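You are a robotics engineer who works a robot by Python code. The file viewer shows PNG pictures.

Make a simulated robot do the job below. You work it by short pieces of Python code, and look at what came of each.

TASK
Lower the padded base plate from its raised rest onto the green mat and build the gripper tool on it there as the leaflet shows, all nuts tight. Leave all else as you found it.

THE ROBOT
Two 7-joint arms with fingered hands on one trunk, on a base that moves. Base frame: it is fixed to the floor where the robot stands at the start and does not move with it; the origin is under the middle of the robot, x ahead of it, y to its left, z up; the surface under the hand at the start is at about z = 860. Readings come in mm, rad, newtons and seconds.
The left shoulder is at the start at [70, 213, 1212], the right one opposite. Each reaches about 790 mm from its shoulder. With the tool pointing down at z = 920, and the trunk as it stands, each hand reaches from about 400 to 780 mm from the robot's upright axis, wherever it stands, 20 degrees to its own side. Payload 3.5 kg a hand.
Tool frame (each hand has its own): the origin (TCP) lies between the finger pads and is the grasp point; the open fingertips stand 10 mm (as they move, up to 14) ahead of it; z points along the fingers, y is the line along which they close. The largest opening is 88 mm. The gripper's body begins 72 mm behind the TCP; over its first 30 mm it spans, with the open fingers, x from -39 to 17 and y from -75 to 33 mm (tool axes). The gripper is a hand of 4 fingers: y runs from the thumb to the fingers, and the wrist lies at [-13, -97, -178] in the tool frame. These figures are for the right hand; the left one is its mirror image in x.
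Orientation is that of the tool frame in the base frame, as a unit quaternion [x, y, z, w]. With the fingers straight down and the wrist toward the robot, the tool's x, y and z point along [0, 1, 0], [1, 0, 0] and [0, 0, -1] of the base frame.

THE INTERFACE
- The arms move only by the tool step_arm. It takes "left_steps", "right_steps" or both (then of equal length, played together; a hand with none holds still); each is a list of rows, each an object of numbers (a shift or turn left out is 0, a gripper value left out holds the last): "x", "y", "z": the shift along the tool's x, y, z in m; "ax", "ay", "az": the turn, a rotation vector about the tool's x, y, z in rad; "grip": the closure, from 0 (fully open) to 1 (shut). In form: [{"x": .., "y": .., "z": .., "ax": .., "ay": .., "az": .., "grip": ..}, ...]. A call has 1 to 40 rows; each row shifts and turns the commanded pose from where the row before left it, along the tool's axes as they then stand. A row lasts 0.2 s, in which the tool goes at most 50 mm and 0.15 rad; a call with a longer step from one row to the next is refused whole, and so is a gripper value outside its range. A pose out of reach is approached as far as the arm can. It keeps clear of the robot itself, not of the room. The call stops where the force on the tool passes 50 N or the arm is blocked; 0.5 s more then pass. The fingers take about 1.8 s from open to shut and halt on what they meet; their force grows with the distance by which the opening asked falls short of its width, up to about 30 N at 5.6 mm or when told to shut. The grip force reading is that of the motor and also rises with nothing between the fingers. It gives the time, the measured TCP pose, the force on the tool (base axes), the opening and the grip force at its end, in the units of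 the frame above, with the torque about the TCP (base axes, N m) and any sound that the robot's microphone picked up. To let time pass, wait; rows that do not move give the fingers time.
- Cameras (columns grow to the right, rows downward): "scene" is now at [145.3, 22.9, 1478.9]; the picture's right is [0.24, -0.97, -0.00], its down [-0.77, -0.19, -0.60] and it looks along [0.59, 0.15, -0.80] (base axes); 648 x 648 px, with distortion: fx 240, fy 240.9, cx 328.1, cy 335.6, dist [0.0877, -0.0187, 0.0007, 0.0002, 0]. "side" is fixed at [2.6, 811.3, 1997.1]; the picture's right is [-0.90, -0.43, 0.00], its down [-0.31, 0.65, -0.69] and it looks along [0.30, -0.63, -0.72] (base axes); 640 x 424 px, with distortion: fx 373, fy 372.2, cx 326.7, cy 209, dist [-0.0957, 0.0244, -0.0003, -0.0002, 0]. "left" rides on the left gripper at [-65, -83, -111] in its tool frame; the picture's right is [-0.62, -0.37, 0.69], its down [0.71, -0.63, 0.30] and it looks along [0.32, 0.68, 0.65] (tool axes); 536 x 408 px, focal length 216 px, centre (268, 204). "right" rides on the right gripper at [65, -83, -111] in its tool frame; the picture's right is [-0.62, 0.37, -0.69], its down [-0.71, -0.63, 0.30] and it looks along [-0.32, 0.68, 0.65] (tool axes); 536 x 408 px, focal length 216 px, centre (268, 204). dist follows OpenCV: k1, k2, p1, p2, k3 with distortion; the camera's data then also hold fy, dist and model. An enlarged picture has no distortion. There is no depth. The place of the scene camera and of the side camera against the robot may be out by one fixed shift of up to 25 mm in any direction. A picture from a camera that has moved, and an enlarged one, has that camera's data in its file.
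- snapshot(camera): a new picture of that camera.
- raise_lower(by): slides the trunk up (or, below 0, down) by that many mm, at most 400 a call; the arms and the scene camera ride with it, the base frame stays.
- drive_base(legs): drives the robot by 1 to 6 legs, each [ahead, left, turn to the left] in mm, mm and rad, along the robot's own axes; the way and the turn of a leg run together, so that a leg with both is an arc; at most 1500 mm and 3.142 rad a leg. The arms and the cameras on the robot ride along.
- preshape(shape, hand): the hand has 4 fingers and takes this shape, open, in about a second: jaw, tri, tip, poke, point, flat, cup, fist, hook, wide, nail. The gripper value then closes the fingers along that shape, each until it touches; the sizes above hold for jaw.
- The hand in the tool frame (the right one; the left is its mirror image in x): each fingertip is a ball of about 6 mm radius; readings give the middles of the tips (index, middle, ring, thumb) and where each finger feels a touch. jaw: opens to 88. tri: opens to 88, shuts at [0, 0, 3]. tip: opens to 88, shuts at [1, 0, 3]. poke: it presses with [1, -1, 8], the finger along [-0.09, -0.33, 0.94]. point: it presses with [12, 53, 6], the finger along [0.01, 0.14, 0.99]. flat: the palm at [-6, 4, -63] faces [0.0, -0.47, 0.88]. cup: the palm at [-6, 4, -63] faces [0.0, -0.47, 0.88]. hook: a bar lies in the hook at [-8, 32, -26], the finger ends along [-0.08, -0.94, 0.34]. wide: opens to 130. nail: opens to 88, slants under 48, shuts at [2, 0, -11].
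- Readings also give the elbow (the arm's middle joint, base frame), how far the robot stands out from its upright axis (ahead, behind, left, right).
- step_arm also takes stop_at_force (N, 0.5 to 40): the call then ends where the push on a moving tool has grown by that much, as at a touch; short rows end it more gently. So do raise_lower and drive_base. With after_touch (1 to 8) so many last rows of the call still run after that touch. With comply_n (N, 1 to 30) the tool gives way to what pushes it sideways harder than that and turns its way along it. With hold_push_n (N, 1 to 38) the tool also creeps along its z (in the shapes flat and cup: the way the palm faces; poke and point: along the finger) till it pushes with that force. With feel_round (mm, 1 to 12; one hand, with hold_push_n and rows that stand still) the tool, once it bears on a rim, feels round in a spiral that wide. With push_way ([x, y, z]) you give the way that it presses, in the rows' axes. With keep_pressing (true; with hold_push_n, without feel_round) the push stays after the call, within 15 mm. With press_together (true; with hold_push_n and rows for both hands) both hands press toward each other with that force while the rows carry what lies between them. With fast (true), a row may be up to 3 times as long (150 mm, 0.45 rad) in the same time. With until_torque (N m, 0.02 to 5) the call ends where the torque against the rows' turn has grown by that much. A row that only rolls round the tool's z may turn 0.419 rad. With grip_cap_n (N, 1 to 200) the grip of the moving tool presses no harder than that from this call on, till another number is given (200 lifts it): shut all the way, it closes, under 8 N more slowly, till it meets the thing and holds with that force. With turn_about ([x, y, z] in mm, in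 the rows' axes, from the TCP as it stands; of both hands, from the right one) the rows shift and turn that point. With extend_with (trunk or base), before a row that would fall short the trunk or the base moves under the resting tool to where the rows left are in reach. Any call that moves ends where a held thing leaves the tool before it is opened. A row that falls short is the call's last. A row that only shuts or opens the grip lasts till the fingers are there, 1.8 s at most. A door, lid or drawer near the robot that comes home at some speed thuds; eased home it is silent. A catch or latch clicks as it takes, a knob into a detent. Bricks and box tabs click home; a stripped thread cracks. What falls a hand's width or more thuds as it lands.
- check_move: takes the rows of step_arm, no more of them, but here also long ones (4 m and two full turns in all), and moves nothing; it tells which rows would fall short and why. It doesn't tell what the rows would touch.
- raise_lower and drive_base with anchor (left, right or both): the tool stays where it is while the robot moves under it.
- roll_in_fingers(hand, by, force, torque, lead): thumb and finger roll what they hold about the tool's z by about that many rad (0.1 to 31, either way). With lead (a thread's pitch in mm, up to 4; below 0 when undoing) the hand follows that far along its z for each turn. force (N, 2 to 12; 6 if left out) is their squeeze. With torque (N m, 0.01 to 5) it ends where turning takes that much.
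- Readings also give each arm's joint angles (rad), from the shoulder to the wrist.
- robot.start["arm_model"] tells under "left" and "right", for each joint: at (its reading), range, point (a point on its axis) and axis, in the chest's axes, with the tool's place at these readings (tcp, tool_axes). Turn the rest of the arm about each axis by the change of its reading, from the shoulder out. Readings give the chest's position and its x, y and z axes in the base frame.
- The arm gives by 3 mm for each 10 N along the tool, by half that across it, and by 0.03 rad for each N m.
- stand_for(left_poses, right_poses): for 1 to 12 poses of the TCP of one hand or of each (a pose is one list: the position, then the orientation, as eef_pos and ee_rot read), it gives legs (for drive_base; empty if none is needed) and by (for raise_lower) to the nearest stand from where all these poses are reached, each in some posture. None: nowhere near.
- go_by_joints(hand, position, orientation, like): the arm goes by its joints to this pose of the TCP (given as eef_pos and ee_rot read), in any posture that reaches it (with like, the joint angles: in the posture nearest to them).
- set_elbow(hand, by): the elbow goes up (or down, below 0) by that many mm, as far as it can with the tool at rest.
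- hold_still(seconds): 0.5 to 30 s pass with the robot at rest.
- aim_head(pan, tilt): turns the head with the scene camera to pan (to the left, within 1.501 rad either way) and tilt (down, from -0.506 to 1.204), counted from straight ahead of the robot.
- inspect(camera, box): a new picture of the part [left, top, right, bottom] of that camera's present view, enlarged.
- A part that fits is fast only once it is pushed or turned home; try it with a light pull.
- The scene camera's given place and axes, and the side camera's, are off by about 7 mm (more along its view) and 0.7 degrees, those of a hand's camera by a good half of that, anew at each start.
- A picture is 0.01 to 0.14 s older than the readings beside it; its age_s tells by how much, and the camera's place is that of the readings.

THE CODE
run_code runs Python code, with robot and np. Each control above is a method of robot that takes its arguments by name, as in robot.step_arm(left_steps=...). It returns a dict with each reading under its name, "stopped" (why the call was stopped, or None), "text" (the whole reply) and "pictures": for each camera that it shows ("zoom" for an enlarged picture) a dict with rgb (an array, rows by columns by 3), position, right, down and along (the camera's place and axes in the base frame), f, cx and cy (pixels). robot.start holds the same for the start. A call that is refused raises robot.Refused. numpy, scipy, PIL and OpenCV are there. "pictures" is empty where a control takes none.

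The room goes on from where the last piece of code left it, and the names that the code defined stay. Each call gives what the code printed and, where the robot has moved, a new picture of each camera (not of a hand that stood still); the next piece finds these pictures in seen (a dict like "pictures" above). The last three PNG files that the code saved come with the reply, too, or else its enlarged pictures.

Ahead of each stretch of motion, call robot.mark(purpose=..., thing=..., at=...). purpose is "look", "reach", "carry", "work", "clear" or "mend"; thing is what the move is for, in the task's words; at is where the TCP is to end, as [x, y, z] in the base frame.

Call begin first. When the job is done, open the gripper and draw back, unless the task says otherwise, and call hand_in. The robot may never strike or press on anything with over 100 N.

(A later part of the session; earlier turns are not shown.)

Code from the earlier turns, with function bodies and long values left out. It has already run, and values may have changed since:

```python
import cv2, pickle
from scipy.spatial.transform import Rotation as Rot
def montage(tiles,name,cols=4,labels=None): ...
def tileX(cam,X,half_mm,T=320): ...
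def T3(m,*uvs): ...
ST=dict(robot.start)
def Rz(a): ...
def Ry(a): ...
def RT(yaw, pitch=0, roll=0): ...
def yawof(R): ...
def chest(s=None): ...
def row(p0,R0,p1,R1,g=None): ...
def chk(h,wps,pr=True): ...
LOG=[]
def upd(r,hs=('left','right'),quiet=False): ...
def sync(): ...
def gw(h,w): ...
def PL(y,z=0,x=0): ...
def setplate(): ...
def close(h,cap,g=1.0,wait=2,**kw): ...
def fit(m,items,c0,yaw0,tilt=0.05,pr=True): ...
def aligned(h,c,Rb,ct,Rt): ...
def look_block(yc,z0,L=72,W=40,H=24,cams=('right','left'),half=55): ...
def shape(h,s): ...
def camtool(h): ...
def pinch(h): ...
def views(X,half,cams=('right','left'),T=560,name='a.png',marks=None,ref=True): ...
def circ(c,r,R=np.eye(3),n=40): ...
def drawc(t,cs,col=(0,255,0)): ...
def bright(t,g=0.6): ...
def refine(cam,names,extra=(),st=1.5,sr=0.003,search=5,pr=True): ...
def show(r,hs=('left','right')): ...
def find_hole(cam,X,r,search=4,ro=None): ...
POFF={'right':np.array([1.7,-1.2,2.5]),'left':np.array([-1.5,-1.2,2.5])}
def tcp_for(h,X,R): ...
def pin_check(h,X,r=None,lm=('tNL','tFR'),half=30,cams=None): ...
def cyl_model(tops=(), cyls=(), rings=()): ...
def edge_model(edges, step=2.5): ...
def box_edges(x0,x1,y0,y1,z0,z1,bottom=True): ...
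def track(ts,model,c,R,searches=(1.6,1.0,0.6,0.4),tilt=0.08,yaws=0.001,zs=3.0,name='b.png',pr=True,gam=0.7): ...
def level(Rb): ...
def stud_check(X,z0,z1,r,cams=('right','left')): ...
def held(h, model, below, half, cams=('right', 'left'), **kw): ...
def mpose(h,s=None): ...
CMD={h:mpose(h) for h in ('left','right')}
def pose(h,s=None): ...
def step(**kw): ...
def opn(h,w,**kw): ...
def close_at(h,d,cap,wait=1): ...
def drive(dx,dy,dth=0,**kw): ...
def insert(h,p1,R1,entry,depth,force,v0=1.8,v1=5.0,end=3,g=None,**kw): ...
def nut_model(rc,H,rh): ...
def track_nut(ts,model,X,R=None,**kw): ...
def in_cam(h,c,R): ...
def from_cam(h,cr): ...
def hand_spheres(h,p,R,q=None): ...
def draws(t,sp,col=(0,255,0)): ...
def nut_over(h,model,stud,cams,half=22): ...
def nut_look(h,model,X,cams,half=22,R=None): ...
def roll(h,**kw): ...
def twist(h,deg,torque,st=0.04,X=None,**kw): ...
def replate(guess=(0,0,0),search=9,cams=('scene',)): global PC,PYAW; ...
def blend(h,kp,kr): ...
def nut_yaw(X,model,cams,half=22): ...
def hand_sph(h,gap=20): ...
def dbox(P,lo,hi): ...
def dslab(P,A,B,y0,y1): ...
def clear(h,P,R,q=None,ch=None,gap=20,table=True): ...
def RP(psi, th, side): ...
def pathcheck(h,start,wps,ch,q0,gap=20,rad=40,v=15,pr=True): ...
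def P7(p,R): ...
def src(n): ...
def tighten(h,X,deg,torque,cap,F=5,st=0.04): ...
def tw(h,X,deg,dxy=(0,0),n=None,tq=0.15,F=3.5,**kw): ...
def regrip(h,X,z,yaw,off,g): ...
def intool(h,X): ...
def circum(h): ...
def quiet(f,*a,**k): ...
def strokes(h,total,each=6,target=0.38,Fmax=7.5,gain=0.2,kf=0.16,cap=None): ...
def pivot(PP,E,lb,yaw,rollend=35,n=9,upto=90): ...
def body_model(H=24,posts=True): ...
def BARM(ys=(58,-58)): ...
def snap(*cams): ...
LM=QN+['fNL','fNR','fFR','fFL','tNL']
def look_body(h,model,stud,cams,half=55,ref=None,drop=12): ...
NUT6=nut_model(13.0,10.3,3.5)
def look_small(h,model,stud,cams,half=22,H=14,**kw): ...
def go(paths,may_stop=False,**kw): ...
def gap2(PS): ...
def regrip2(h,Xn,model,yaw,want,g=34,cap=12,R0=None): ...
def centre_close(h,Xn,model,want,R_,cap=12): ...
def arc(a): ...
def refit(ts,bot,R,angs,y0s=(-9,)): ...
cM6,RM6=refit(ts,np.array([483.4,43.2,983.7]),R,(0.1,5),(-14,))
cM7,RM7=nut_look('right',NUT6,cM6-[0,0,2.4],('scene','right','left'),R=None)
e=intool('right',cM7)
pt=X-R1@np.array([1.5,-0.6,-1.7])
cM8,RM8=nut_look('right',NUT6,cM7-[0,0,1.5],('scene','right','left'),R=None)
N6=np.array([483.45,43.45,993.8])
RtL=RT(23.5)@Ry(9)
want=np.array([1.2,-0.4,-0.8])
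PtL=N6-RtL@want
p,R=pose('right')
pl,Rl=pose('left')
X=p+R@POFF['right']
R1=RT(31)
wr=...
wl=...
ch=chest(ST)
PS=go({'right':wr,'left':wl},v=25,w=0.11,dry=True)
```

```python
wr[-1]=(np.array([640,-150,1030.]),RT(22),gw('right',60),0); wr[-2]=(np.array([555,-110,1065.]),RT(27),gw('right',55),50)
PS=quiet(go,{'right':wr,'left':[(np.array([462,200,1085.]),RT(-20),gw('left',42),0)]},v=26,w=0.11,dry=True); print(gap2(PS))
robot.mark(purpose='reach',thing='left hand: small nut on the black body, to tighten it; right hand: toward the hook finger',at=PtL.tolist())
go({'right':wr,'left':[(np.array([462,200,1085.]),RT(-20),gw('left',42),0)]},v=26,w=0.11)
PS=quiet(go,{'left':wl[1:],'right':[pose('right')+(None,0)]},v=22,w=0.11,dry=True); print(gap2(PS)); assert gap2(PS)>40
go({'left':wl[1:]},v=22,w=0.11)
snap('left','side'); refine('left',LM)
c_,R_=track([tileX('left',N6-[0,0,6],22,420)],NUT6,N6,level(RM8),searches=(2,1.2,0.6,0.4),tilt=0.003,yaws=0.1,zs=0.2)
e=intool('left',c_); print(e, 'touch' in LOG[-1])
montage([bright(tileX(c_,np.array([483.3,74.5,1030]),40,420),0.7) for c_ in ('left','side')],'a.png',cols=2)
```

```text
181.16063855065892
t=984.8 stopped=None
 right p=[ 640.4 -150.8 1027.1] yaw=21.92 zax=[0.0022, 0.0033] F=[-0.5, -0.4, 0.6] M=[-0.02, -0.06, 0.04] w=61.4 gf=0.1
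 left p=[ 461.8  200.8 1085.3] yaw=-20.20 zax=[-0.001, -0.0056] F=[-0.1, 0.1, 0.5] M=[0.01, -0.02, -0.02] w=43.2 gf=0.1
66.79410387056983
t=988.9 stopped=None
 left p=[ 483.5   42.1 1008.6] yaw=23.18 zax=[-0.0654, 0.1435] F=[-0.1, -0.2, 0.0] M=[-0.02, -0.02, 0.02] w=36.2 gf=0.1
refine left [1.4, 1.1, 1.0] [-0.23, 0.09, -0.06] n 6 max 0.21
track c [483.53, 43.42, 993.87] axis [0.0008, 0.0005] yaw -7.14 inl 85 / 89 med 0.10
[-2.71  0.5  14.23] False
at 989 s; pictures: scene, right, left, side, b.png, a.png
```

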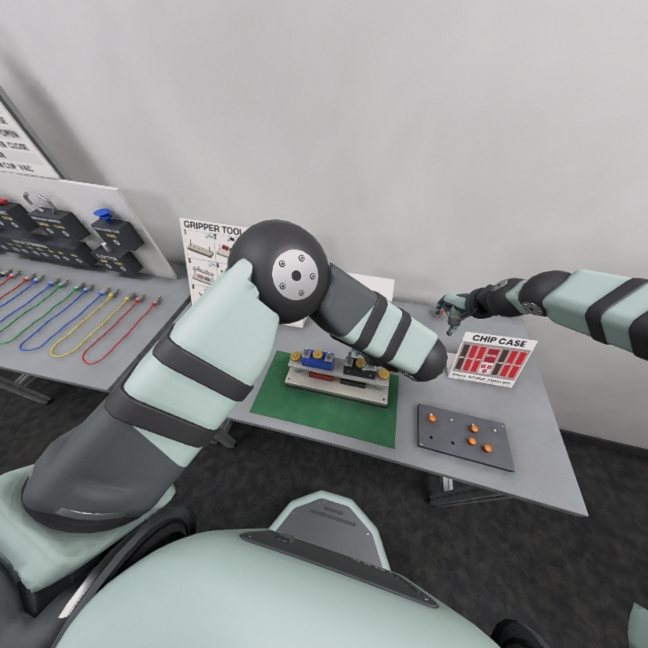

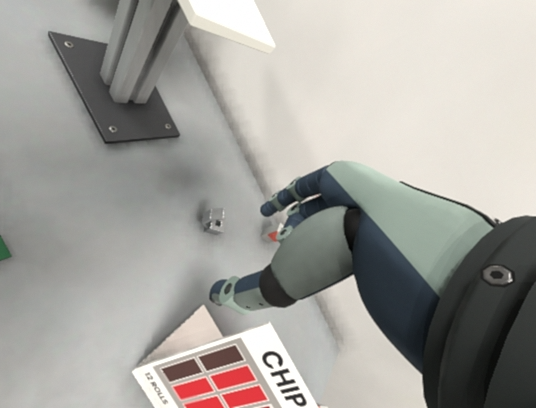

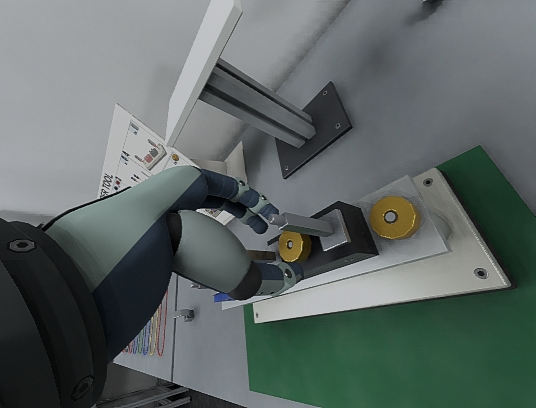

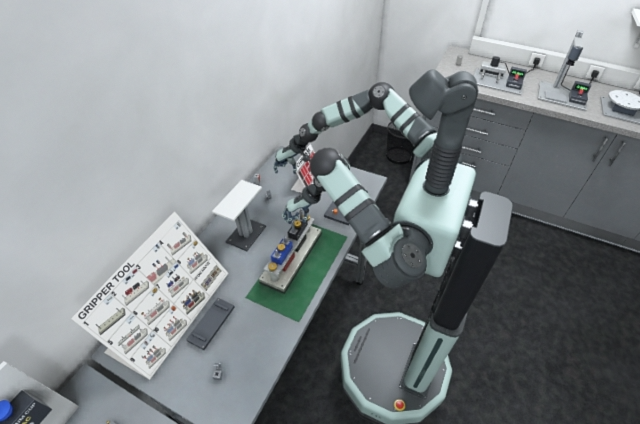

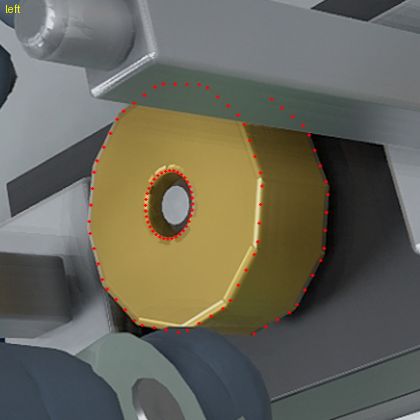

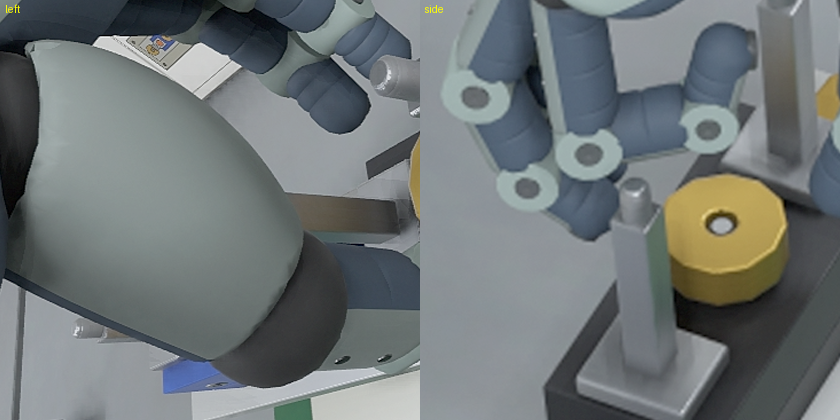

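```python
p,R=pose('left'); d=R@(e-want); print(d)
rows=[];pp=p
for f,g in ((0.12,0.7),(0.35,1),(0.6,1),(0.8,1),(0.92,1),(1,1)):
    q=p+np.array([d[0]*g,d[1]*g,d[2]*f]); rows.append(row(pp,R,q,R)); pp=q
r=upd(step(left_steps=rows,stop_at_force=2.5),('left',))
assert not r['stopped']
robot.mark(purpose='work',thing='tighten the small nut on the black body',at=PtL.tolist())
c_,R_=centre_close('left',N6,NUT6,want,R_)
snap('side'); montage([bright(tileX('side',np.array([483.3,74.5,1030]),40,420),0.7)],'a.png',cols=1)
```

```text
[  1.4   -1.03 -15.46]
t=990.4 stopped=None
 left p=[485.5  42.3 993. ] yaw=23.08 zax=[-0.0652, 0.1434] F=[0.3, -1.3, 0.2] M=[0.04, -0.03, -0.01] w=36.2 gf=0.2
  [left_touch] [None, None, [29.7, 12.0, -29.2], None]
track c [483.54, 43.55, 993.87] axis [0.0021, 0.0009] yaw -6.99 inl 85 / 88 med 0.10
in tool [ 0.81 -0.51 -0.58]
t=992.5 stopped=None
 left p=[485.8  41.7 992.1] yaw=23.18 zax=[-0.0654, 0.1435] F=[-0.1, 0.0, -0.8] M=[0.01, -0.02, 0.04] w=17.9 gf=8.2
  [left_mean force] [0.43, 0.19, -0.28]
  [left_touch] [[-5.9, 8.8, 3.0], [5.5, 10.0, 3.5], None, [1.5, -14.4, 3.5]]
track c [483.63, 43.51, 993.79] axis [0.0023, 0.0016] yaw -6.02 inl 59 / 65 med 0.11
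in tool [ 1.32 -0.43 -1.44] (array([ 0.9, -1.6]), 15.8) [[-8.3, 11.2, 3.0], [6.5, 13.1, 3.1], [21.0, -6.4, -50.1], [-0.1, -17.4, 2.4]]
at 992 s; pictures: scene, left, side, b.png, a.png
```

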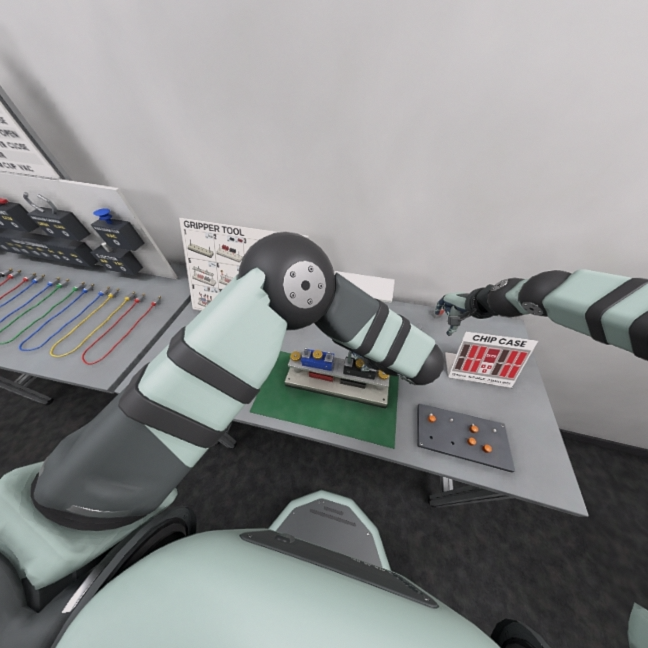

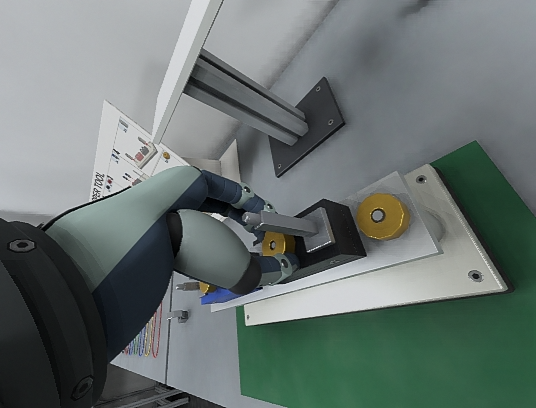

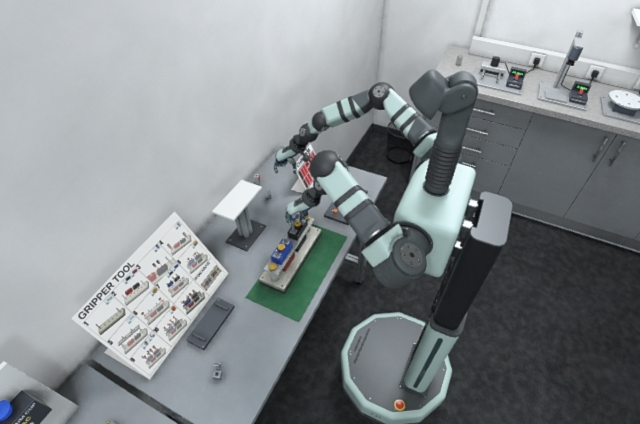

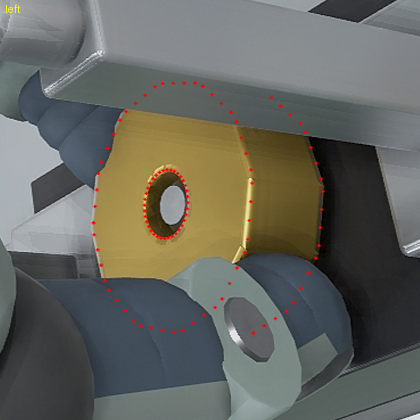

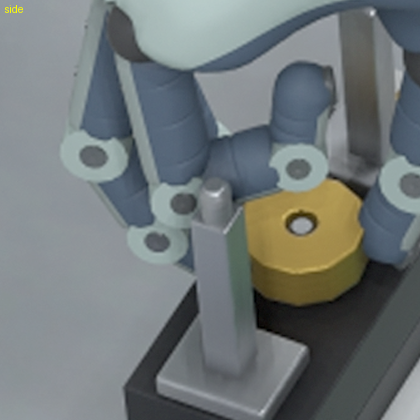

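```python
def strokes(h,total,each=6,target=0.38,Fmax=7.0,gain=0.25,cap=None,x0=0.6):
    done=0
    while done<total-1e-6:
        p,R=pose(h); cc,_=circum(h); X=p+R@np.array([x0,-1.2,2.7])
        kw={} if cap is None else dict(grip_cap_n=cap)
        rows=[];pp,RR=p,R
        d=R@np.array([np.clip(gain*(cc[0]-x0),-0.5,0.5),0,0]); d[2]=0
        for k in (1,2,3):
            D=Rz(-each*k/3); q,Q_=X+D@(p-X)+d*k/3,D@R; rows.append(row(pp,RR,q,Q_)); pp,RR=q,Q_
        r=step(**{h+'_steps':rows},**kw); upd(r,(h,),quiet=True); CMD[h]=(pp,RR)
        done+=each; F=np.array(r[h+'_ft_force']); M=r[h+'_moment'][2]
        print('t',r['time'],'yaw %.1f'%yawof(mpose(h)[1]),'F',F,'Mz',M,'gf',r[h+'_gripper_force'],circum(h),r['stopped'],r.get('heard'),r.get(h+'_touch'))
        if r['stopped'] or np.hypot(F[0],F[1])>Fmax or M>=target: break
    return r
r=strokes('left',57,each=11.4,target=0.30,cap=20)
snap('left'); refine('left',LM)
c_,R_=track_nut([tileX('left',N6-[0,0,6],22,420)],NUT6,N6,None,tilt=0.003,zs=0.3); print(intool('left',c_))
```

```text
t 993.5 yaw 12.3 F [0.  1.  0.1] Mz 0.16 gf 19.7 (array([ 0.1, -2. ]), 15.3) None None [[-6.4, 9.5, 3.9], [5.1, 10.6, 3.1], None, [-2.2, -13.8, 3.1]]
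t 994.5 yaw 0.8 F [1.4 1.7 0.7] Mz 0.21 gf 20.1 (array([ 0.3, -1.3]), 15.9) None None [[-6.9, 9.3, 4.0], [5.5, 10.1, 4.2], None, [-1.5, -14.3, 3.1]]
t 995.6 yaw -10.7 F [-1.4 -1.4  1.9] Mz 0.17 gf 20.3 (array([ 0.5, -1. ]), 15.1) None None [[-6.0, 8.7, 3.9], [8.3, 9.6, 3.1], None, [-0.4, -13.8, 2.4]]
t 996.7 yaw -21.9 F [-0.4 -3.8  0.6] Mz 0.23 gf 19.9 (array([3.1, 0. ]), 13.8) None None [[-4.8, 8.2, 3.0], [9.3, 10.0, 2.8], None, [-0.4, -13.0, 3.3]]
t 997.7 yaw -33.1 F [-3.1 -8.3 -0.9] Mz 0.17 gf 19.9 (array([ 3.9, -1.3]), 14.6) None None [[-3.7, 5.7, 2.9], [6.7, 10.6, 4.6], None, [-0.5, -13.5, 3.1]]
refine left [0.7, 1.0, 0.0] [0.04, -0.03, 0.03] n 1 max 0.01
track c [482.04, 43.63, 995.25] axis [-0.0008, 0.0004] yaw 4.24 inl 51 / 60 med 0.12
[ 3.13 -2.74 -1.65]
at 998 s; pictures: scene, left, side, b.png
```

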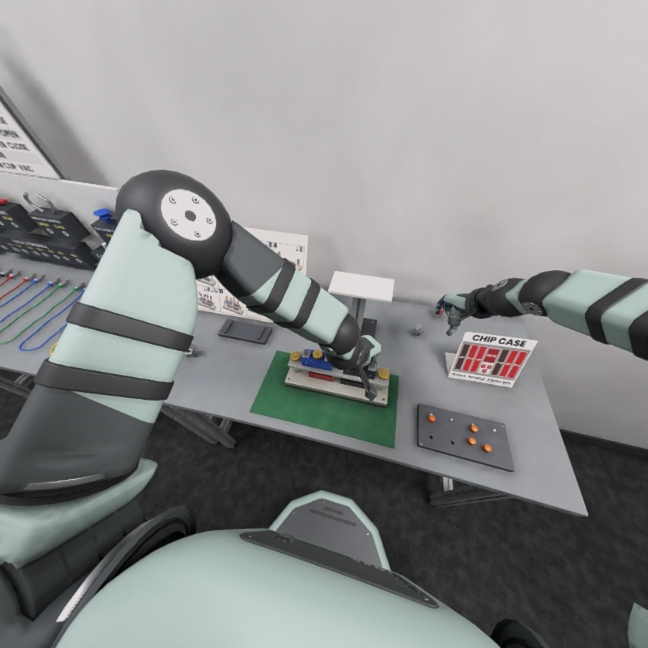

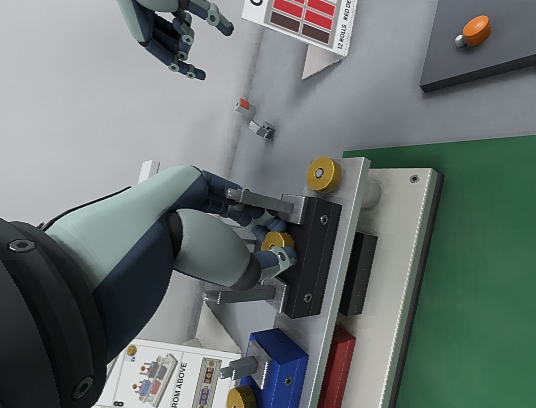

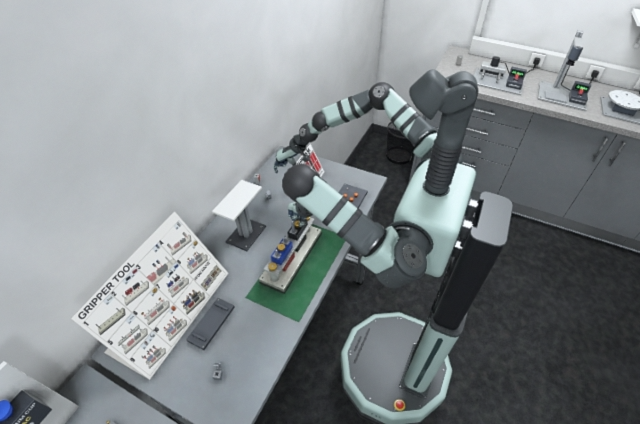

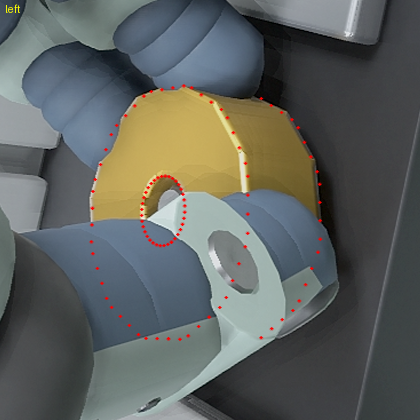

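```python
opn('left',33); blend('left',1,0.5)
replate()
N6=PL(-58,103.8)+[0.4,-0.4,0]; print(N6)
for c_ in ('left','scene'): refine(c_,LM)
ts=[tileX(c_,N6-[0,0,6],22,420) for c_ in ('left','side')]
c_,R_=track_nut(ts,NUT6,N6,None,tilt=0.003,zs=0.3); print(intool('left',c_))
```

```text
refine scene [0.3, 0.0, -0.1] [0.0, 0.02, 0.0] n 3 max 0.04
NL [442.92 239.55 890.1 ] [-0.05 -0.05  0.  ]
NR [444.59 -36.54 890.1 ] [-0.05 -0.15  0.  ]
plate [482.85, 101.74, 0.35] res 0.05 was [482.9  101.84 890.  ] 0.34722904509787345
[483.6   43.35 993.8 ]
refine left [-0.1, 0.1, -0.1] [0.01, 0.01, 0.0] n 1 max 0.0
refine scene [0.1, 0.0, -0.4] [0.0, -0.0, 0.0] n 4 max 0.06
track c [483.02, 42.82, 993.64] axis [-0.0027, -0.0066] yaw 11.84 inl 169 / 191 med 0.12
[2.74 0.86 0.43]
at 1001 s; pictures: scene, left, side, b.png
```

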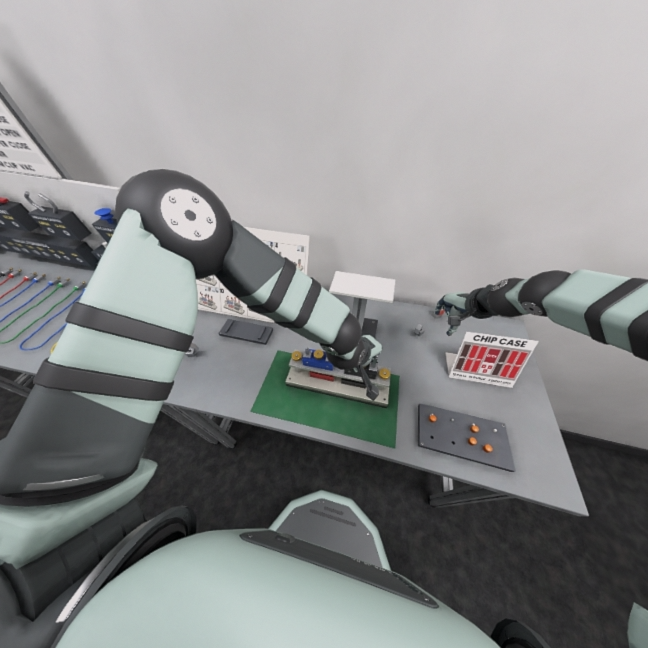

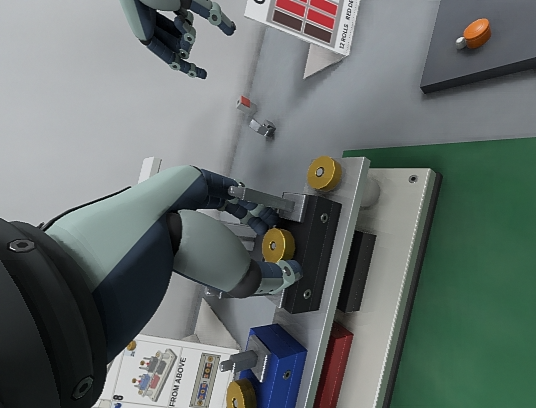

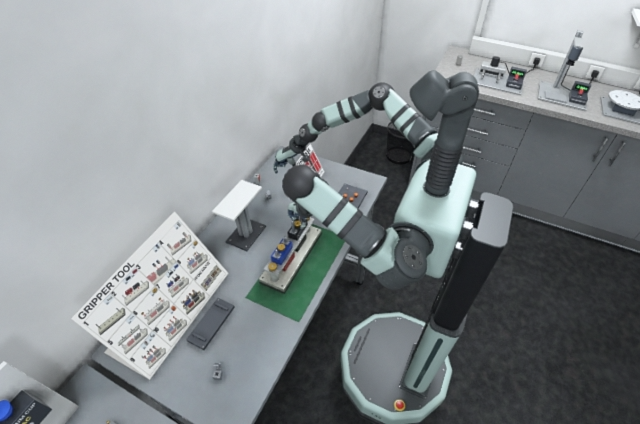

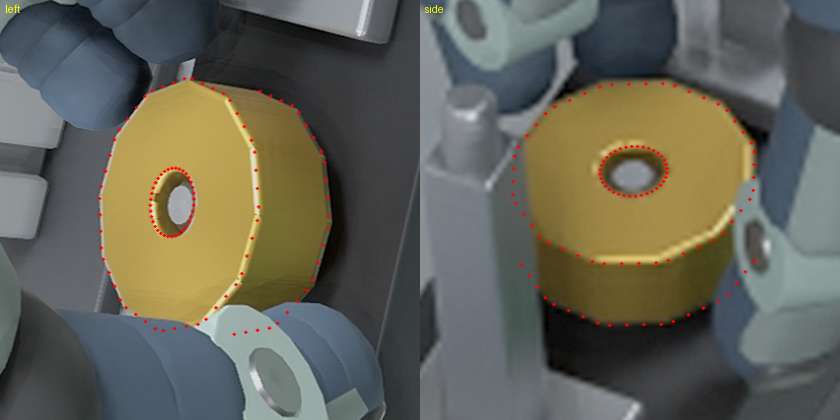

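```python
e=intool('left',c_); p,R=pose('left'); X=p+R@e; R1=RT(13)@Ry(9); want=np.array([1.0,-0.4,-0.7]); pt=X-R1@want
go({'left':[(pt,R1,None,0)]},w=0.14,v=10,acc=2)
c_,R_=centre_close('left',N6,NUT6,want,level(R_))
def strokes(h,total,each=6,target=0.38,Fmax=7.0,gain=0.45,cap=None,x0=0.5,kf=0.08):
    done=0
    while done<total-1e-6:
        p,R=pose(h); cc,_=circum(h); X=p+R@np.array([x0,-1.2,2.7])
        kw={} if cap is None else dict(grip_cap_n=cap)
        rows=[];pp,RR=p,R
        Ft=R.T@np.array(ST[h+'_ft_force'])
        d=R@np.array([np.clip(gain*(cc[0]-x0)*0.5-kf*Ft[0],-0.8,0.8),np.clip(0.08*Ft[1],-0.4,0.4),0]); d[2]=0
        for k in (1,2,3):
            D=Rz(-each*k/3); q,Q_=X+D@(p-X)+d*k/3,D@R; rows.append(row(pp,RR,q,Q_)); pp,RR=q,Q_
        r=step(**{h+'_steps':rows},**kw); upd(r,(h,),quiet=True); CMD[h]=(pp,RR)
        done+=each; F=np.array(r[h+'_ft_force']); M=r[h+'_moment'][2]
        print('t',r['time'],'yaw %.1f'%yawof(mpose(h)[1]),'Ft',RR.T@F,'Mz',M,'gf',r[h+'_gripper_force'],circum(h),r['stopped'],r.get('heard'),r.get(h+'_touch',[0,0,0])[2])
        if r['stopped'] or np.hypot(F[0],F[1])>Fmax or M>=target: break
    return r
r=strokes('left',45,each=9,target=0.30,cap=20)
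snap('left','side'); refine('left',LM)
c_,R_=track_nut([tileX(c,N6-[0,0,6],22,420) for c in ('left','side')],NUT6,N6,None,tilt=0.003,zs=0.3); print(intool('left',c_))
```

```text
t=1002.8 stopped=None
 left p=[487.2  41.8 990.7] yaw=11.84 zax=[-0.022, 0.1565] F=[0.3, -0.5, 0.0] M=[-0.02, -0.03, -0.01] w=31.9 gf=0.1
track c [483.44, 43.27, 993.92] axis [0.0002, 0.0008] yaw 11.72 inl 88 / 91 med 0.09
in tool [ 0.9  -2.52 -2.34]
t=1004.7 stopped=None
 left p=[484.9  39.8 992.5] yaw=11.69 zax=[-0.0233, 0.1578] F=[-0.6, 0.6, 0.3] M=[-0.01, 0.0, 0.02] w=17.9 gf=8.4
  [left_mean force] [-0.06, -0.07, 0.04]
  [left_touch] [[-5.9, 10.5, 3.6], [5.6, 10.9, 3.3], None, [0.3, -13.5, 2.4]]
track c [483.41, 43.25, 993.85] axis [-0.0006, 0.002] yaw 12.12 inl 86 / 90 med 0.10
in tool [ 1.13 -0.66 -1.25] (array([ 1., -1.]), 16.7) [[-7.8, 13.2, 2.9], [7.6, 14.3, 3.2], [20.7, -5.9, -51.3], [0.3, -17.7, 1.8]]
t 1005.8 yaw 3.0 Ft [ 1.13 -1.24 -0.34] Mz 0.02 gf 16.8 (array([ 0.5, -1.6]), 15.9) None None None
t 1006.8 yaw -5.7 Ft [ 0.89 -1.82  0.84] Mz 0.1 gf 19.9 (array([ 1.7, -1.5]), 15.3) None None None
t 1007.6 yaw -14.5 Ft [-2.28  0.21 -0.46] Mz 0.16 gf 20.4 (array([ 1.5, -2. ]), 15.6) None None None
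t 1008.6 yaw -23.8 Ft [-3.54 -1.28 -0.17] Mz 0.27 gf 19.8 (array([ 2.2, -1.3]), 15.4) None None None
t 1009.5 yaw -32.4 Ft [-6.2   0.62 -0.99] Mz 0.32 gf 20.4 (array([ 3.1, -0.6]), 15.3) None None None
refine left [0.2, 0.4, -0.0] [0.02, -0.01, 0.01] n 1 max 0.0
track c [482.71, 43.42, 994.41] axis [-0.0008, -0.0039] yaw 10.14 inl 144 / 156 med 0.11
[ 3.03 -0.47 -0.71]
at 1010 s; pictures: scene, left, side, b.png
```

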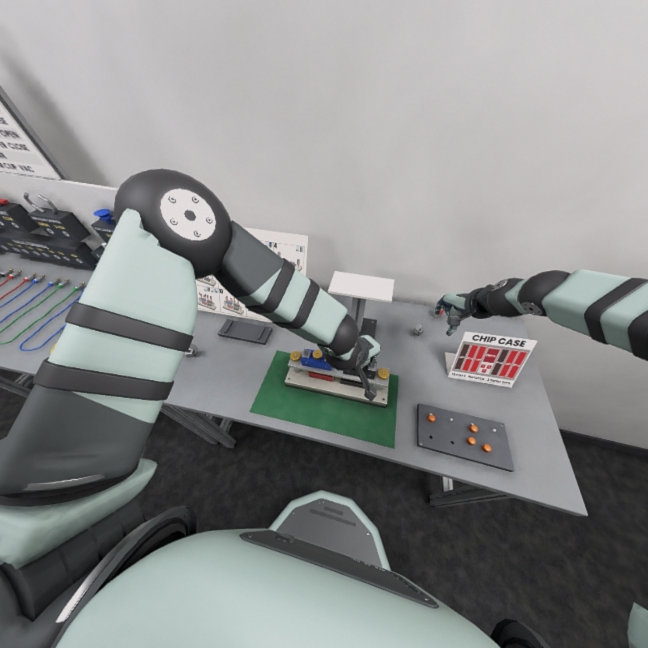

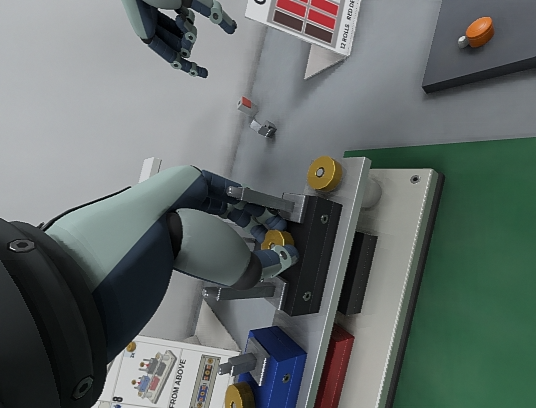

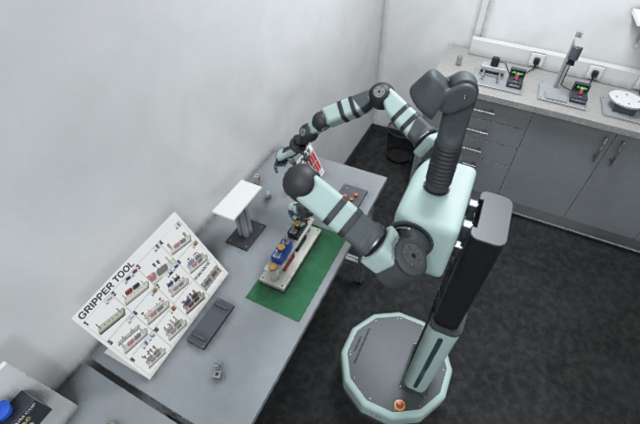

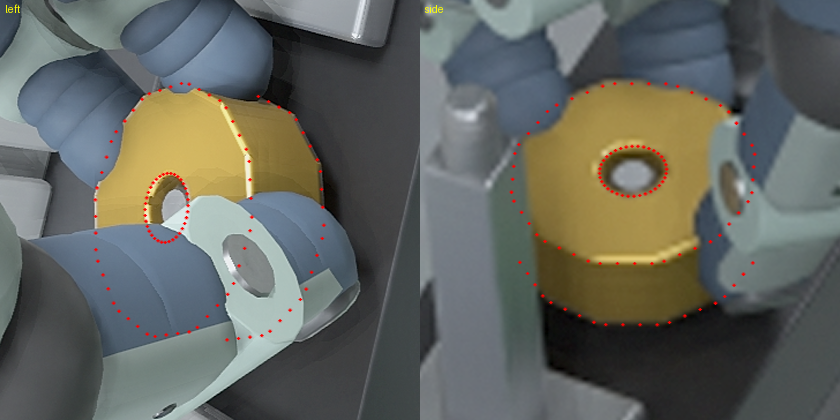

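```python
print(ST['left_touch'])
robot.mark(purpose='clear',thing='small nut on the black body',at=[465,480,1040])
opn('left',33); blend('left',1,0.5)
pl,Rl=pose('left')
wl=[(pl+[0,0,62],Rl,gw('left',40),15),(np.array([462,200,1095.]),RT(-35),gw('left',50),60),(np.array([470,500,1030.]),RT(-20),gw('left',55),0)]
pathcheck('left',(pl,Rl),wl,chest(ST),np.array(ST['left_joint angles']),gap=22)
robot.mark(purpose='reach',thing='left hook finger',at=[470,583,875])
go({'left':wl},v=36,w=0.11)
sync()
for c_ in ('scene','left','right'): refine(c_,LM+['tFR'])
HL=np.array([470,583,885.]); HR=np.array([723,-135,885.])
montage([bright(tileX(c_,HL,42,420),0.7) for c_ in ('scene','left','side')]+[bright(tileX(c_,HR,42,420),0.7) for c_ in ('scene','right','side')],'a.png',cols=3)
u=robot.inspect(camera='scene',box=[185,280,310,330])
```

```text
[[-5.2, 8.8, 3.2], [6.3, 10.1, 4.3], None, [-2.1, -11.9, 2.0]]
left ikerr 0.1 [2.87, 1.32, -0.03, 1.69, 0.57, -0.26, -1.57] {'tool': (0, 10, [482.0, 39.0, 995.0])}
t=1016.9 stopped=None
 left p=[ 477.4  503.1 1031.7] yaw=-20.78 zax=[-0.0011, 0.0016] F=[-0.1, 0.3, -0.1] M=[0.01, -0.02, 0.03] w=53.7 gf=0.0
refine scene [0.2, 0.0, -0.0] [0.01, 0.02, 0.01] n 8 max 0.19
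refine left [1.3, 0.2, 0.6] [0.02, -0.01, 0.03] n 4 max 0.07
refine right [-1.5, -1.9, 0.7] [-0.07, -0.05, -0.05] n 3 max 0.14
at 1017 s; pictures: scene, left, side, a.png
```

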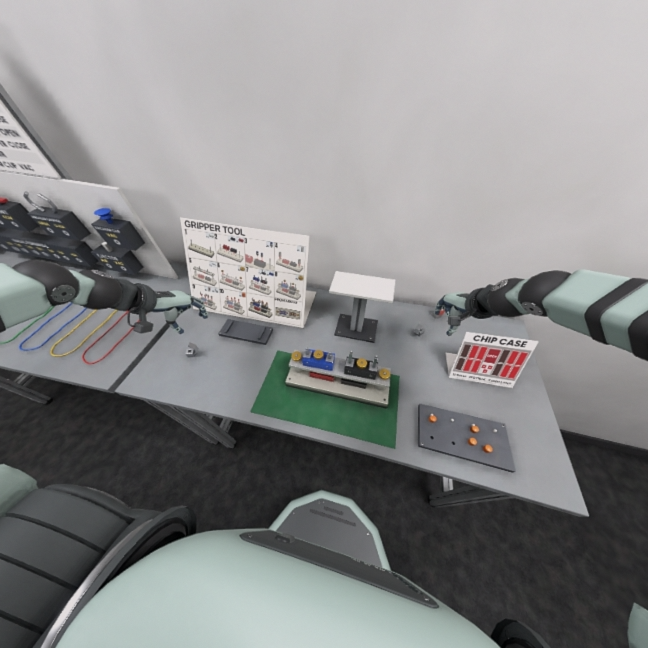

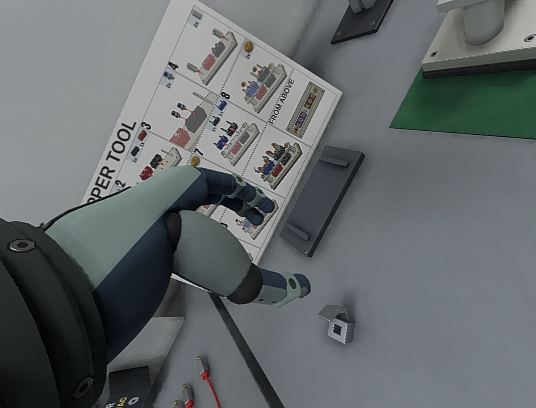

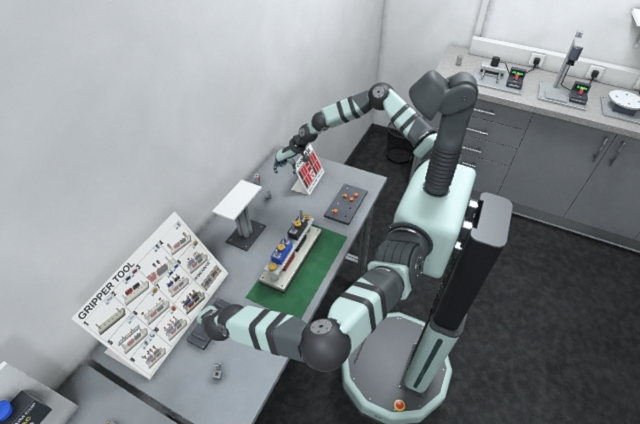

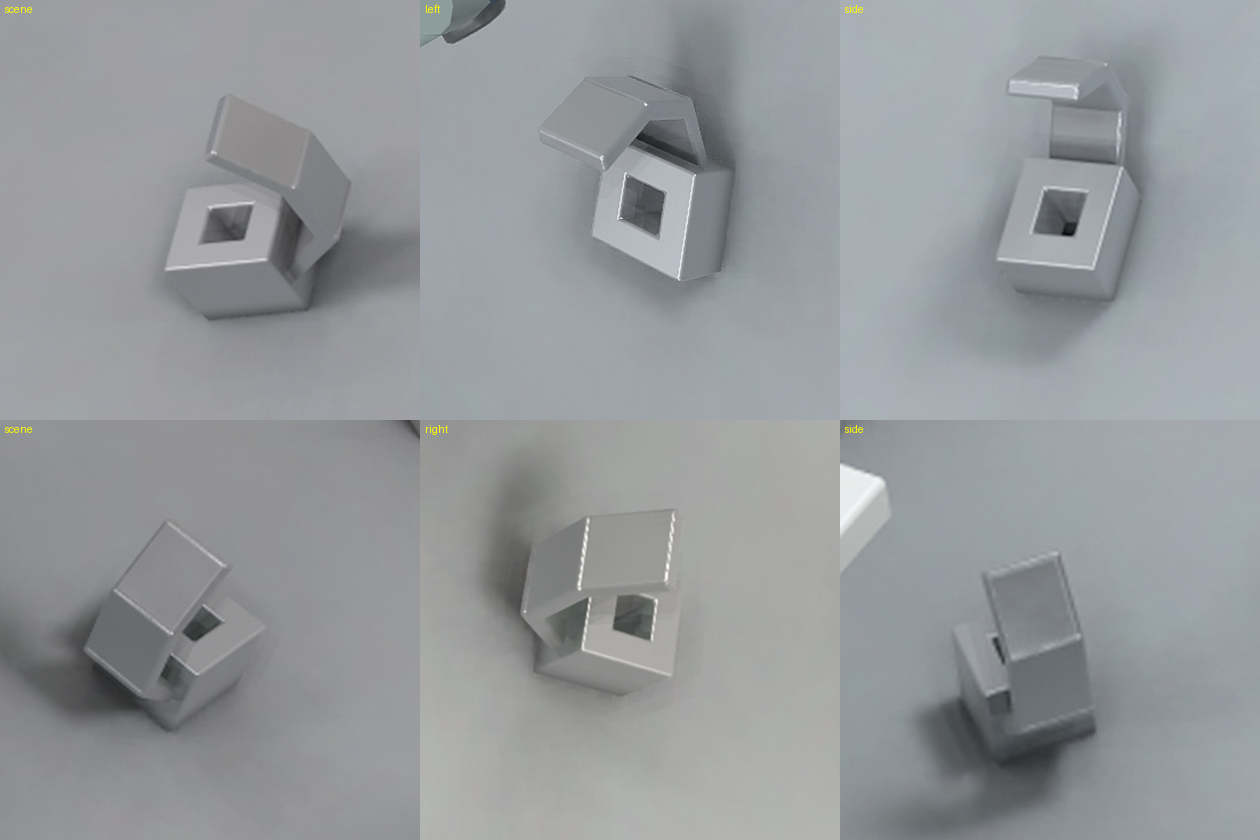

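```python
m='a.png'
P={}
for n,uv in dict(NL=[(166,269),(682,279),(1094,268)],NR=[(268,260),(696,175),(1122,166)],FL=[(188,188),(594,235),(997,262)],
                 hNL=[(199,243),(661,238),(1075,235)],hNR=[(246,240),(666,191),(1088,191)],hFL=[(210,205),(619,218),(1033,233)],hFR=[(253,202),(627,173),(1045,188)],
                 bNL=[(208,319),(722,271),(1113,298)],bNR=[(309,309),(734,167),(1141,197)],
                 tipF=[(228,94),(541,130)],tipN=[(209,152),(603,165)],b2F=[(311,131),(586,78)],b2N=[(295,187),(646,103)],b1F=[(350,182),(631,75)],b1N=[(337,237),(690,98)]).items():
    P[n],e_=T3(m,*uv); print(n,P[n],e_)
cH=(P['NR']+P['FL'])/2; u_=P['NR']-P['NL']; ang=np.degrees(np.arctan2(u_[1],u_[0])); print(cH,ang)
RH=Rz(ang-90)   # local +y = side of the arm
for n in P: print(n,(RH.T@(P[n]-cH)).round(1))
out=[]
for box_ in ([190,283,222,312],[246,293,278,322],[272,296,304,324]):
    z=robot.inspect(camera='scene',box=box_)['pictures']['zoom']; out.append(dict(rgb=cv2.resize(z['rgb'],(560,560))))
montage(out,'c.png',cols=3)
```

```text
NL [456.36 587.74 880.07] [0.4, 0.3, 0.2]
NR [463.73 568.13 879.98] [0.4, 0.5, 0.2]
FL [476.24 595.51 879.49] [0.5, 0.3, 0.3]
hNL [463.67 584.14 880.75] [0.3, 0.4, 0.1]
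hNR [467.24 575.51 880.03] [0.3, 0.5, 0.2]
hFL [472.8  587.63 880.52] [0.6, 0.4, 0.6]
hFR [475.98 578.91 880.44] [0.3, 0.2, 0.3]
bNL [456.28 587.71 860.73] [0.5, 0.7, 0.3]
bNR [464.06 567.83 860.3 ] [0.3, 0.5, 0.2]
tipF [482.18 571.6  914.49] [0.3, 0.3]
tipN [468.33 567.84 913.7 ] [0.4, 0.4]
b2F [486.31 562.36 898.47] [0.2, 0.2]
b2N [472.36 557.27 899.1 ] [0.1, 0.1]
b1F [485.62 561.04 880.64] [0.1, 0.1]
b1N [472.16 556.09 880.58] [0.1, 0.1]
[469.99 581.82 879.74] -69.3936575972216
NL [ 10.7 -10.3   0.3]
NR [10.7 10.6  0.2]
FL [-10.7 -10.6  -0.2]
hNL [ 5.1 -4.4  1. ]
hNR [4.8 4.9 0.3]
hFL [-4.7 -4.4  0.8]
hFR [-4.6  4.8  0.7]
bNL [ 10.8 -10.3 -19. ]
bNR [ 10.5  11.  -19.4]
tipF [-7.8 13.9 34.8]
tipN [ 6.5 12.5 34. ]
b2F [-8.4 24.  18.7]
b2N [ 6.4 23.8 19.4]
b1F [-7.3 24.9  0.9]
b1N [ 7.  24.8  0.8]
at 1017 s; pictures: c.png
```

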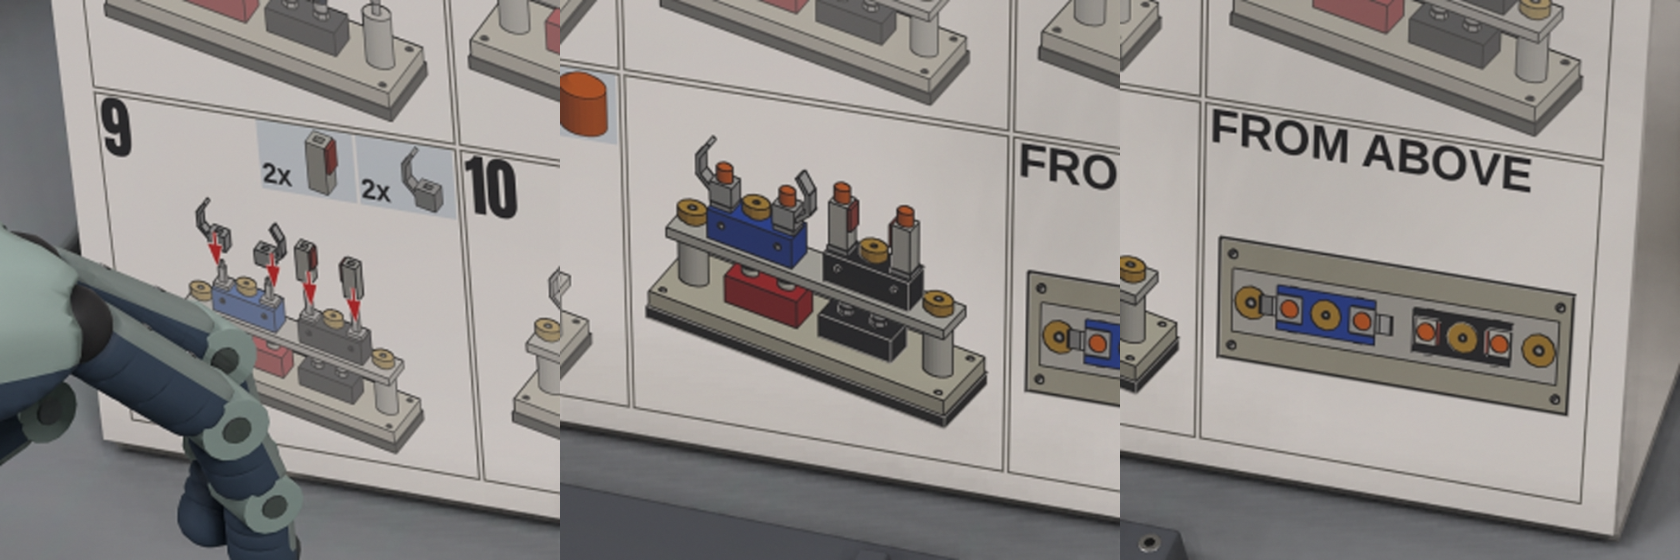

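```python
def hook_model():
    a=10.6
    E=box_edges(-a,a,-a,a,-19.5,0)
    h=4.75
    E+=[((sx*h,-h,0),(sx*h,h,0),[(0,0,1)]) for sx in (-1,1)]+[((-h,sy*h,0),(h,sy*h,0),[(0,0,1)]) for sy in (-1,1)]
    w=7.1; prof=[(24.7,1.0),(23.9,19.0),(13.4,34.6)]
    for (y0,z0),(y1,z1) in zip(prof,prof[1:]):
        n=np.array([0,z1-z0,y0-y1]);n=n/np.linalg.norm(n)
        for sx in (-1,1): E.append(((sx*w,y0,z0),(sx*w,y1,z1),[n,(sx,0,0)]))
    E.append(((-w,13.4,34.6),(w,13.4,34.6),[(0,0,1)]))
    return edge_model(E,step=2.5)
HM=hook_model()
tsL=[tileX(c_,HL,36,420) for c_ in ('scene','left','side')]
cHL,RHL=track(tsL,HM,cH,RH,searches=(1.5,1.0,0.6),tilt=0.002,yaws=0.1,zs=0.5,name='c.png')
A_,_=T3(m,(190,672),(585,649)); B_,_=T3(m,(264,627),(672,674)); print(A_,B_)
tsR=[tileX(c_,HR,36,420) for c_ in ('scene','right','side')]
u_=(A_-B_)*[1,1,0]; ang=np.degrees(np.arctan2(u_[1],u_[0])); Rg_=Rz(ang-90); print(ang)
c0=min([(A_+B_)/2+s*10.6*Rg_[:,0] for s in (-1,1)],key=lambda c:np.linalg.norm(c[:2]-HR[:2])); print(c0)
cHR,RHR=track(tsR,HM,c0,Rg_,searches=(2.5,1.5,1.0,0.6),tilt=0.002,yaws=0.1,zs=0.5)
print('arm headings',[np.degrees(np.arctan2(R_[1,1],R_[0,1])) for R_ in (RHL,RHR)])
```

```text
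track c [470.02, 581.57, 879.98] axis [0.0071, 0.0004] yaw -159.46 inl 152 / 273 med 0.25
[ 718.78 -134.21  874.96] [ 731.3  -147.61  879.41]
133.0630375472808
[ 732.78 -133.67  877.18]
track c [729.37, -132.39, 880.22] axis [-0.0213, 0.0163] yaw 50.72 inl 166 / 231 med 0.18
arm headings [np.float64(-69.45859334575435), np.float64(140.7170928856986)]
at 1017 s; pictures: c.png, b.png
```

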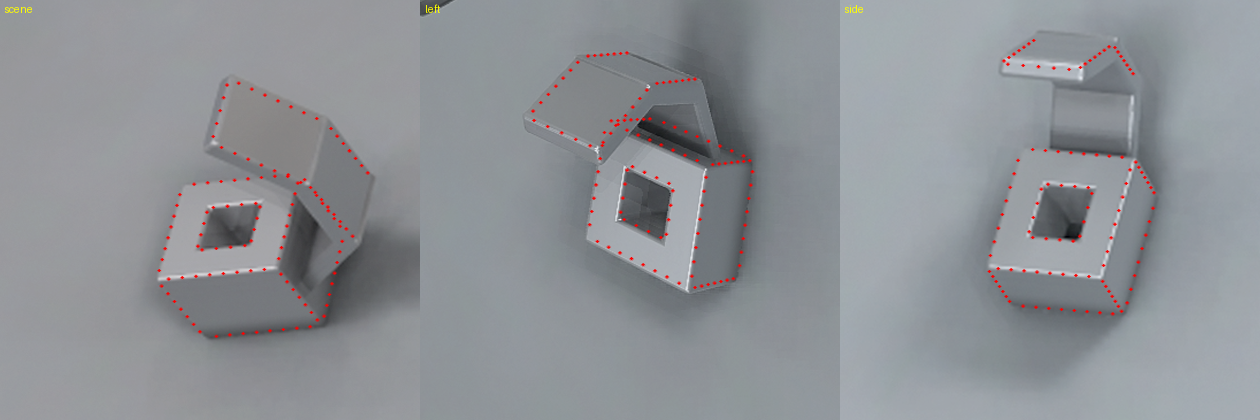

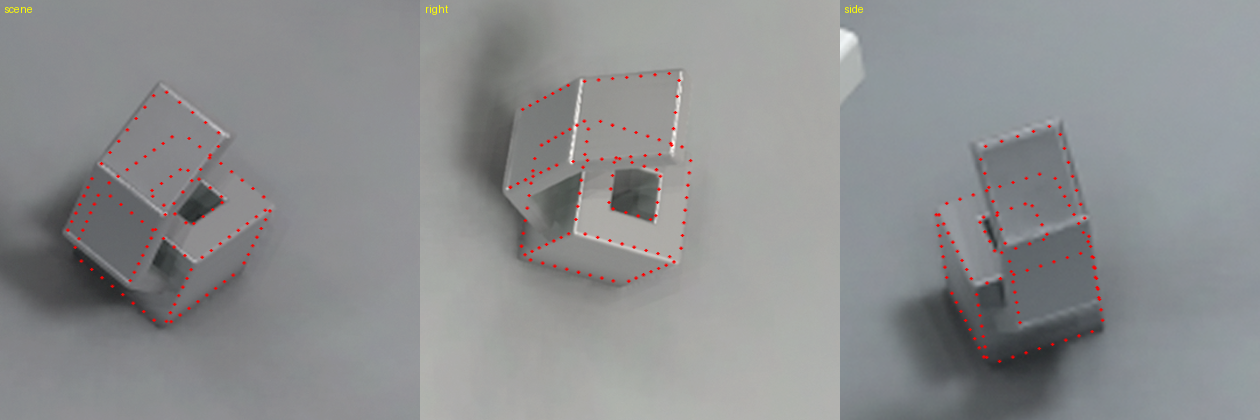

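```python
def q4(R): return Rot.from_matrix(R).as_quat().tolist()
PgL=tcp_for('left',cHL-[0,0,7],RT(20.5)); PgR=tcp_for('right',cHR-[0,0,7],RT(50.7))
POST={y:PL(y,0)*[1,1,0]+[0.35,-0.35,0] for y in (89,27,-27,-89)}; print(POST)
print('L',chk('left',[(PgL+[0,0,60],RT(20.5)),(PgL,RT(20.5)),(PgL+[0,0,170],RT(10)),(POST[27]+[0,0,1040],RT(0)),(POST[27]+[0,0,1000],RT(0))],pr=False)['text'][:500])
print('R',chk('right',[(PgR+[0,0,60],RT(50.7)),(PgR,RT(50.7))],pr=False)['text'][:500])
print('R',chk('right',[(np.array([480,0,1090.]),RT(10)),(POST[89]+[0,0,1040],RT(0)),(POST[89]+[0,0,1000],RT(0))],pr=False)['text'][:500])
r=robot.stand_for(right_poses=[PgR.tolist()+q4(RT(50.7))],left_poses=[PgL.tolist()+q4(RT(20.5))]); print(r['text'])
r=robot.stand_for(right_poses=[PgR.tolist()+q4(RT(50.7)),(POST[89]+[0,0,1000]).tolist()+q4(RT(0))],left_poses=[PgL.tolist()+q4(RT(20.5)),(POST[27]+[0,0,1000]).tolist()+q4(RT(0))]); print(r['text'])
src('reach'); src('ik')
```

```text
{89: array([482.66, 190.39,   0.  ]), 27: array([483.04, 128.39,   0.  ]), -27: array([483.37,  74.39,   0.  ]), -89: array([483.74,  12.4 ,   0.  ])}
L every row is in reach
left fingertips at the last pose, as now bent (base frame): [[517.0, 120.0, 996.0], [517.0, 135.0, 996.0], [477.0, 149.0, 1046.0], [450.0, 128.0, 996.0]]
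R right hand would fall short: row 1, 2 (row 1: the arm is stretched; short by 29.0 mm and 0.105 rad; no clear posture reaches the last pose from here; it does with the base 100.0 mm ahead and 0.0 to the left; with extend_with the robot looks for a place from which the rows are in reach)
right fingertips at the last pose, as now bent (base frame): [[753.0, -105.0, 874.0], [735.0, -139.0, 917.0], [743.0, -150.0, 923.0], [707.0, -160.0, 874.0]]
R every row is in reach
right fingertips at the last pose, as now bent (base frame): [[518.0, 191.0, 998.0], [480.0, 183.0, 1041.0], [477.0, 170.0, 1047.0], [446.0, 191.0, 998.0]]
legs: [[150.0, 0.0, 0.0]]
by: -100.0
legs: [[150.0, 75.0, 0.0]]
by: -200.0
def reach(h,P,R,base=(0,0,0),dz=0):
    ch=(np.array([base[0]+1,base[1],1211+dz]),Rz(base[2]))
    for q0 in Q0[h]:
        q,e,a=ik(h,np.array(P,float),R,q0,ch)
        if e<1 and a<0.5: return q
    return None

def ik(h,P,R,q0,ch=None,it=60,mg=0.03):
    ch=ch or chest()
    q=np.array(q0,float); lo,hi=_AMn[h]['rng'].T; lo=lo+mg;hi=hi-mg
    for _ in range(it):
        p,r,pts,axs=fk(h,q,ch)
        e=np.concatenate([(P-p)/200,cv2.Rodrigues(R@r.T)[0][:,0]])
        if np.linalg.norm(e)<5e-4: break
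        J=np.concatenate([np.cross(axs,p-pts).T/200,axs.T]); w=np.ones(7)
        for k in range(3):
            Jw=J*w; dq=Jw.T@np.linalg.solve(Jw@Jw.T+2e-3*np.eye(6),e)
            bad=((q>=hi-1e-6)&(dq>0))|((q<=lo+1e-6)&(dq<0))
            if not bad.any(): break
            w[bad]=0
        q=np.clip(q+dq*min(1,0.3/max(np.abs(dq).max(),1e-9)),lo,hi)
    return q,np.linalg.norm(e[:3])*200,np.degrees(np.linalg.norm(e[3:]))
at 1017 s; pictures: scene, side
```

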